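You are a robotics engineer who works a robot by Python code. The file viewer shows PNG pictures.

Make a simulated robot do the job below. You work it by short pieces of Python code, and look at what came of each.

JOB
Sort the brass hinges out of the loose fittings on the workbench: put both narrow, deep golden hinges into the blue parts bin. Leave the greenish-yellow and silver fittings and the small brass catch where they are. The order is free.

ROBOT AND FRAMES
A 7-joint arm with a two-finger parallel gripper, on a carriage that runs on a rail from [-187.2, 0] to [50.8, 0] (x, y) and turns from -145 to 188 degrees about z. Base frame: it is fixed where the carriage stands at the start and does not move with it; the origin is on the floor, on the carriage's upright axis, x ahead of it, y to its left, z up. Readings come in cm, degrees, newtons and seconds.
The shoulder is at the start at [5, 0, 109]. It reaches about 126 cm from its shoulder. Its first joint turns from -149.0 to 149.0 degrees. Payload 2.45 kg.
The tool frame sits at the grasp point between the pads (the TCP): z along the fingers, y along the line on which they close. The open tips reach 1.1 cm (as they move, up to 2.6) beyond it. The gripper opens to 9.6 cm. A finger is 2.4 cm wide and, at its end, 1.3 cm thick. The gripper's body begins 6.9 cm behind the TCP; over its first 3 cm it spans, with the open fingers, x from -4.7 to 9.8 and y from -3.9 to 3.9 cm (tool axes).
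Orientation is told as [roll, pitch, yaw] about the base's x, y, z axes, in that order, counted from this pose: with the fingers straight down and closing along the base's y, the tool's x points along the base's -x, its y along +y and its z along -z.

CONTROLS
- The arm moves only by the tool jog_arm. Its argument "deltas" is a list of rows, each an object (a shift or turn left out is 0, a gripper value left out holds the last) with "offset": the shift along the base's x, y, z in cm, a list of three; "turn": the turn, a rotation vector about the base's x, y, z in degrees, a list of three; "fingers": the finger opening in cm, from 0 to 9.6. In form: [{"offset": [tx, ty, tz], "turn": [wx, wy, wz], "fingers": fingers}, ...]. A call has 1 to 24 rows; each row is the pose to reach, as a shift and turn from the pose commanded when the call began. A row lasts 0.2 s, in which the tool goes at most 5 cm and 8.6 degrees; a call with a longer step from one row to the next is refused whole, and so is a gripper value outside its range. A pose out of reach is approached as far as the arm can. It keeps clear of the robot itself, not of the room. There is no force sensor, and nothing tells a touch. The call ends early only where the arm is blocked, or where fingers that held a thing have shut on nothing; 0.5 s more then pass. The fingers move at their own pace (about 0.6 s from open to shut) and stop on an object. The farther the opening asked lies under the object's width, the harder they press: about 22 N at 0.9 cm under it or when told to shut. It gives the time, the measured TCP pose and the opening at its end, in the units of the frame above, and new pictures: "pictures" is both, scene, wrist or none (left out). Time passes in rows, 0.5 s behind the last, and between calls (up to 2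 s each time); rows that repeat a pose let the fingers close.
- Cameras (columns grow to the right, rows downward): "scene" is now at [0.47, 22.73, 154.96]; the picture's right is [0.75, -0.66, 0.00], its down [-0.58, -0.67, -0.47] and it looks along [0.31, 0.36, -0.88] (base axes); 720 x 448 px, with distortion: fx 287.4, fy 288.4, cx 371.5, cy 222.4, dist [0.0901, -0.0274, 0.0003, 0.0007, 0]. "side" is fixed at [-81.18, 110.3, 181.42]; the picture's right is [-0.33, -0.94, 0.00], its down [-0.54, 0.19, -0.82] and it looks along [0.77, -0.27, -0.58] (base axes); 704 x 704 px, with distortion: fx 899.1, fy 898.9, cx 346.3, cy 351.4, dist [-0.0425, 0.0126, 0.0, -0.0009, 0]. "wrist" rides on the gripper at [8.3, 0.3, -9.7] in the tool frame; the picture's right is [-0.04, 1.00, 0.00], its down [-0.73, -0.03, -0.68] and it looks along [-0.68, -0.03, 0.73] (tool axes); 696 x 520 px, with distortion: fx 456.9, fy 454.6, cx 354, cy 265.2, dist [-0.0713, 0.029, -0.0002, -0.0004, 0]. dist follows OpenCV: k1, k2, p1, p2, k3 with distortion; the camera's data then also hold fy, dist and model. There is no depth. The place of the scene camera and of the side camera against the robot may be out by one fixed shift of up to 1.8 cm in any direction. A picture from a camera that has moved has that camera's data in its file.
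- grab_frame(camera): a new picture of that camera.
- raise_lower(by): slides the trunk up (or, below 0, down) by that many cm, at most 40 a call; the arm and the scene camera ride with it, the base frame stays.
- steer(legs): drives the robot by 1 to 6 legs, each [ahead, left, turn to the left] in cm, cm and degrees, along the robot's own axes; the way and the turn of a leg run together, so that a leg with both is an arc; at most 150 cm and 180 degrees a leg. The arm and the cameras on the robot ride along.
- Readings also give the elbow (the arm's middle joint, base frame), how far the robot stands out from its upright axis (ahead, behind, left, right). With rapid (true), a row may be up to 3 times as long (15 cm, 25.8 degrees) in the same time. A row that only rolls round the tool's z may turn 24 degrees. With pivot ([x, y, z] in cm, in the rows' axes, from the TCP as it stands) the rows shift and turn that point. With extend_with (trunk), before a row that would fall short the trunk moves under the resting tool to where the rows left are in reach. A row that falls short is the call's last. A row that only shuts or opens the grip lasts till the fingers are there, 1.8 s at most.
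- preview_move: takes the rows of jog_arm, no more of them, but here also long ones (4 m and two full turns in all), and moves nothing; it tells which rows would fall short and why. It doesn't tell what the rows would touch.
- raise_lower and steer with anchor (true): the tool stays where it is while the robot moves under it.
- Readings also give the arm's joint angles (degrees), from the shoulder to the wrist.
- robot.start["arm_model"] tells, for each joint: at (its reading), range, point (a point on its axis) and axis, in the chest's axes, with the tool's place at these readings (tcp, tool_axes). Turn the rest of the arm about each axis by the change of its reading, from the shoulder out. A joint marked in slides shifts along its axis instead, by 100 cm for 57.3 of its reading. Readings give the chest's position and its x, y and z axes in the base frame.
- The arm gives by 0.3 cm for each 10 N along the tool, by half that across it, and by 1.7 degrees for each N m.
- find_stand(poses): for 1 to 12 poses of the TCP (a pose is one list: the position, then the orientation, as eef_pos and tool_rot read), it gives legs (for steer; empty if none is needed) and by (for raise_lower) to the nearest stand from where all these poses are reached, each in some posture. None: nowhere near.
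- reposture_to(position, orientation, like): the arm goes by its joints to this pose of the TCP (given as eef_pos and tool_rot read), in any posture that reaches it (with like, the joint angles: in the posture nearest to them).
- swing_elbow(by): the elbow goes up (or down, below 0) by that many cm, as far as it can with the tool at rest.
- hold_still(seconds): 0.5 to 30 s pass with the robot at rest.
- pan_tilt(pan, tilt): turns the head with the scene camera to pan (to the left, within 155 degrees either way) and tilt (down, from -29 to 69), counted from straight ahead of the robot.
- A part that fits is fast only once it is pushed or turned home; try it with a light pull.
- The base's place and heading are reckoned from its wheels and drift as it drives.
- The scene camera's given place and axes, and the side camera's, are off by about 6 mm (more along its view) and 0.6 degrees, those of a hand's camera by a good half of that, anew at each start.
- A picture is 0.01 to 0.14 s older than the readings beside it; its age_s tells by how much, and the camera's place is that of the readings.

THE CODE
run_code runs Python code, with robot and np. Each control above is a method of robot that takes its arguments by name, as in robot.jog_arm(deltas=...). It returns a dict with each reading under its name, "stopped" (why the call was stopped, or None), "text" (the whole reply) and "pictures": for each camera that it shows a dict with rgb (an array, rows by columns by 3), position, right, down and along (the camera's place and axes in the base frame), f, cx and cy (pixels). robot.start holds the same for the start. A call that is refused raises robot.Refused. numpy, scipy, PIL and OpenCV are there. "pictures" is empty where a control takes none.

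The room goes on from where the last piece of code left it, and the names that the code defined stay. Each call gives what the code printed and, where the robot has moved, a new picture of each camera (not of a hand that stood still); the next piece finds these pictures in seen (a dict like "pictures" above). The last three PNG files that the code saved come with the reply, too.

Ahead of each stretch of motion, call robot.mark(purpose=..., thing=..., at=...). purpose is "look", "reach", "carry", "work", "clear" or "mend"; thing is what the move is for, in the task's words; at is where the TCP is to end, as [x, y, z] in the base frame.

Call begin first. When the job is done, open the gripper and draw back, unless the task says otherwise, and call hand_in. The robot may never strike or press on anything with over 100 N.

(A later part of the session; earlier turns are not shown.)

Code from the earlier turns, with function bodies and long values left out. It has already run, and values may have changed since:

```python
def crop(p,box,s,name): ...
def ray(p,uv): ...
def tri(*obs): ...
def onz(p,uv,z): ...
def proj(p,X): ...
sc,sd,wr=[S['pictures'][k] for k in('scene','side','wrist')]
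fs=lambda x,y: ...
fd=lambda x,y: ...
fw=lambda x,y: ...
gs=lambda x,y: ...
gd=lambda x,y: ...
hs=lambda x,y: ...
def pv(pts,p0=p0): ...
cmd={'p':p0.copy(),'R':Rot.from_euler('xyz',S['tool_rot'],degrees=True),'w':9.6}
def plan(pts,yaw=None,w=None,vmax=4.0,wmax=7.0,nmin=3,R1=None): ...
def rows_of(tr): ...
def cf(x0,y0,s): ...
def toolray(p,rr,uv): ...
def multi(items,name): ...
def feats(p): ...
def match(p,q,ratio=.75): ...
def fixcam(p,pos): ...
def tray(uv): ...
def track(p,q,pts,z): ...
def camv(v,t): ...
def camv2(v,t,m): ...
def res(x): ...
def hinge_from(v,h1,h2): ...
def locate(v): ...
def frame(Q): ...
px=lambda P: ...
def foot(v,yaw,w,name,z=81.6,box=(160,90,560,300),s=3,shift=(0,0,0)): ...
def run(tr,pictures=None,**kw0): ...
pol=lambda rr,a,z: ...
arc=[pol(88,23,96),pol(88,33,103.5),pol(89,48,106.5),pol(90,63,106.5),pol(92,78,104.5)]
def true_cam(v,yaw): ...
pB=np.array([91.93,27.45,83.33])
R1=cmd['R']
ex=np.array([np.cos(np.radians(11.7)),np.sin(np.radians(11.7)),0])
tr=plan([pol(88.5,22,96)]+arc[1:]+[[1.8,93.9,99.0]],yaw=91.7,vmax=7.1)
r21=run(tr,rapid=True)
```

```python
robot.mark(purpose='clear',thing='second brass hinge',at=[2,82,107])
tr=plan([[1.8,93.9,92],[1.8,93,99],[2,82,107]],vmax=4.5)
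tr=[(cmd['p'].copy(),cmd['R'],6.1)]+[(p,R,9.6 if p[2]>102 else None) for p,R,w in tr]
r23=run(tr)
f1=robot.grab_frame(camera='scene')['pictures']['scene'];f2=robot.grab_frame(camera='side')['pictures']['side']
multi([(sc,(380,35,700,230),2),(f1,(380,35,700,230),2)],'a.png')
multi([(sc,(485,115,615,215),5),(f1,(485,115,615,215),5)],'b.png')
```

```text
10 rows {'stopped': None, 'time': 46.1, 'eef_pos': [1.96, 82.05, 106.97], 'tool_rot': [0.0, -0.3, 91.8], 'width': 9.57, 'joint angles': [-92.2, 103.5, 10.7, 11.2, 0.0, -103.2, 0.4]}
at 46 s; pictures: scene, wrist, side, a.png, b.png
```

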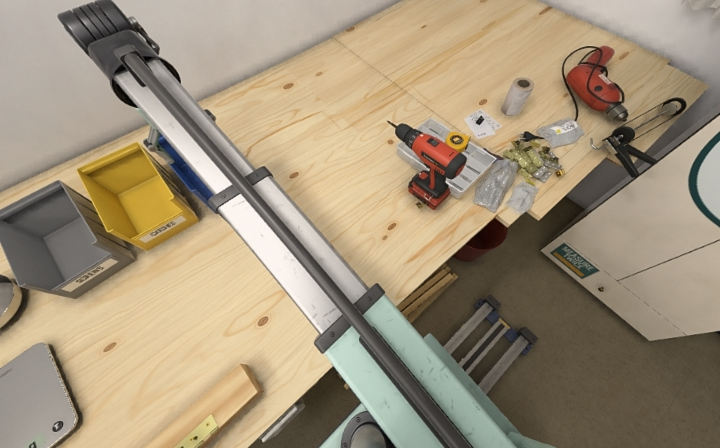

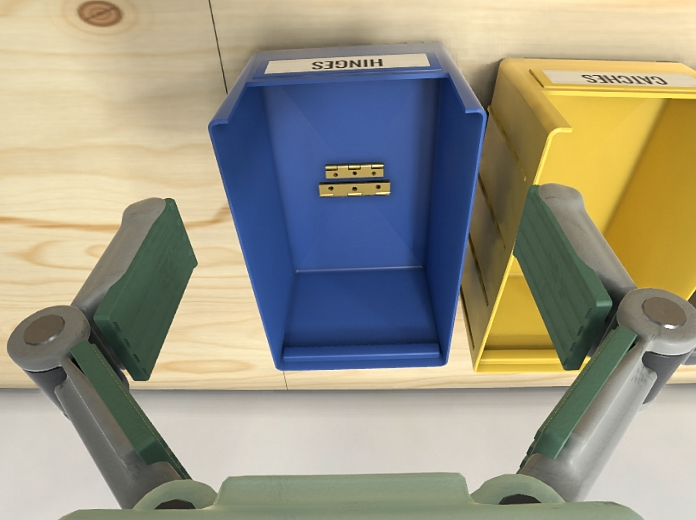

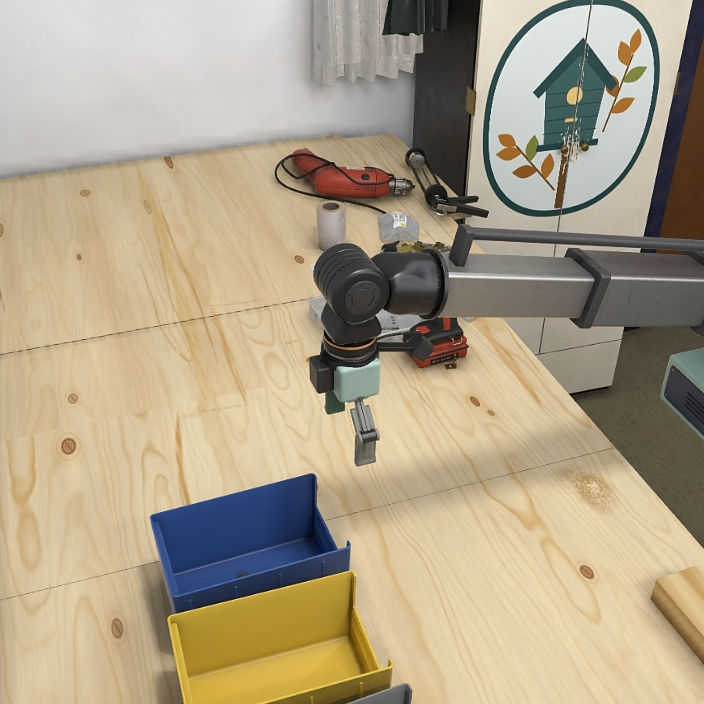

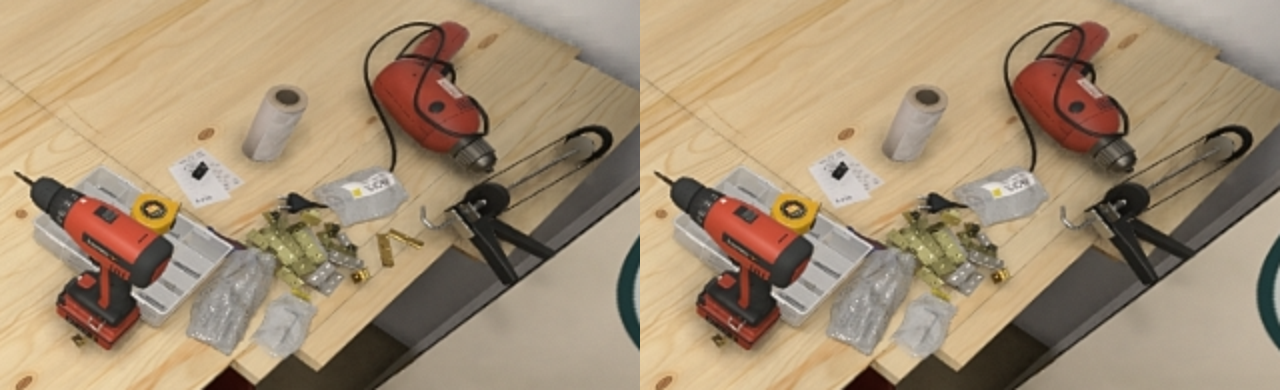

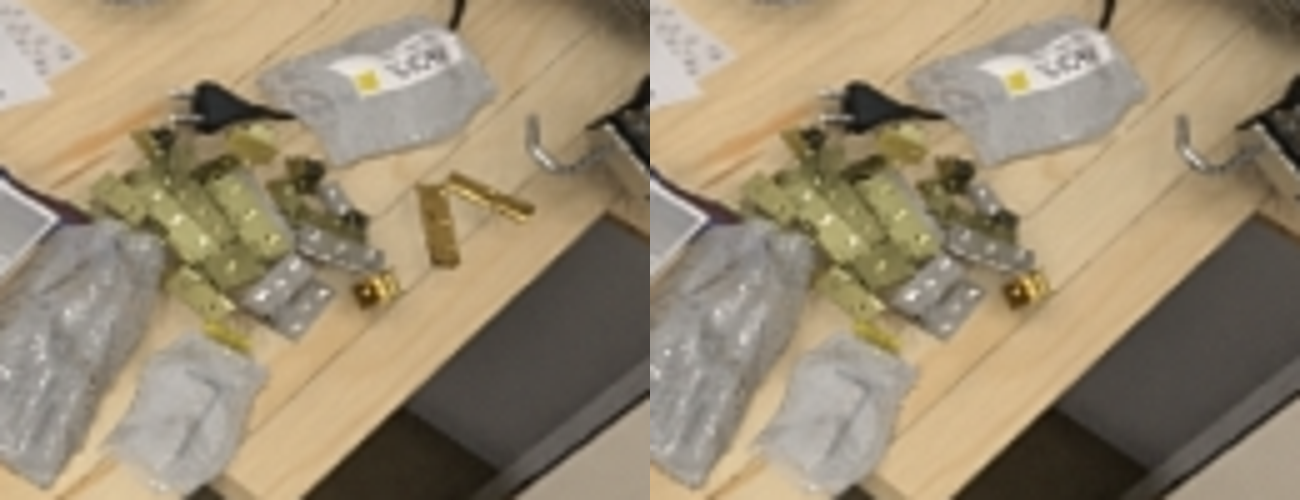

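Request:
hand_in()

```text
Handed in.
```

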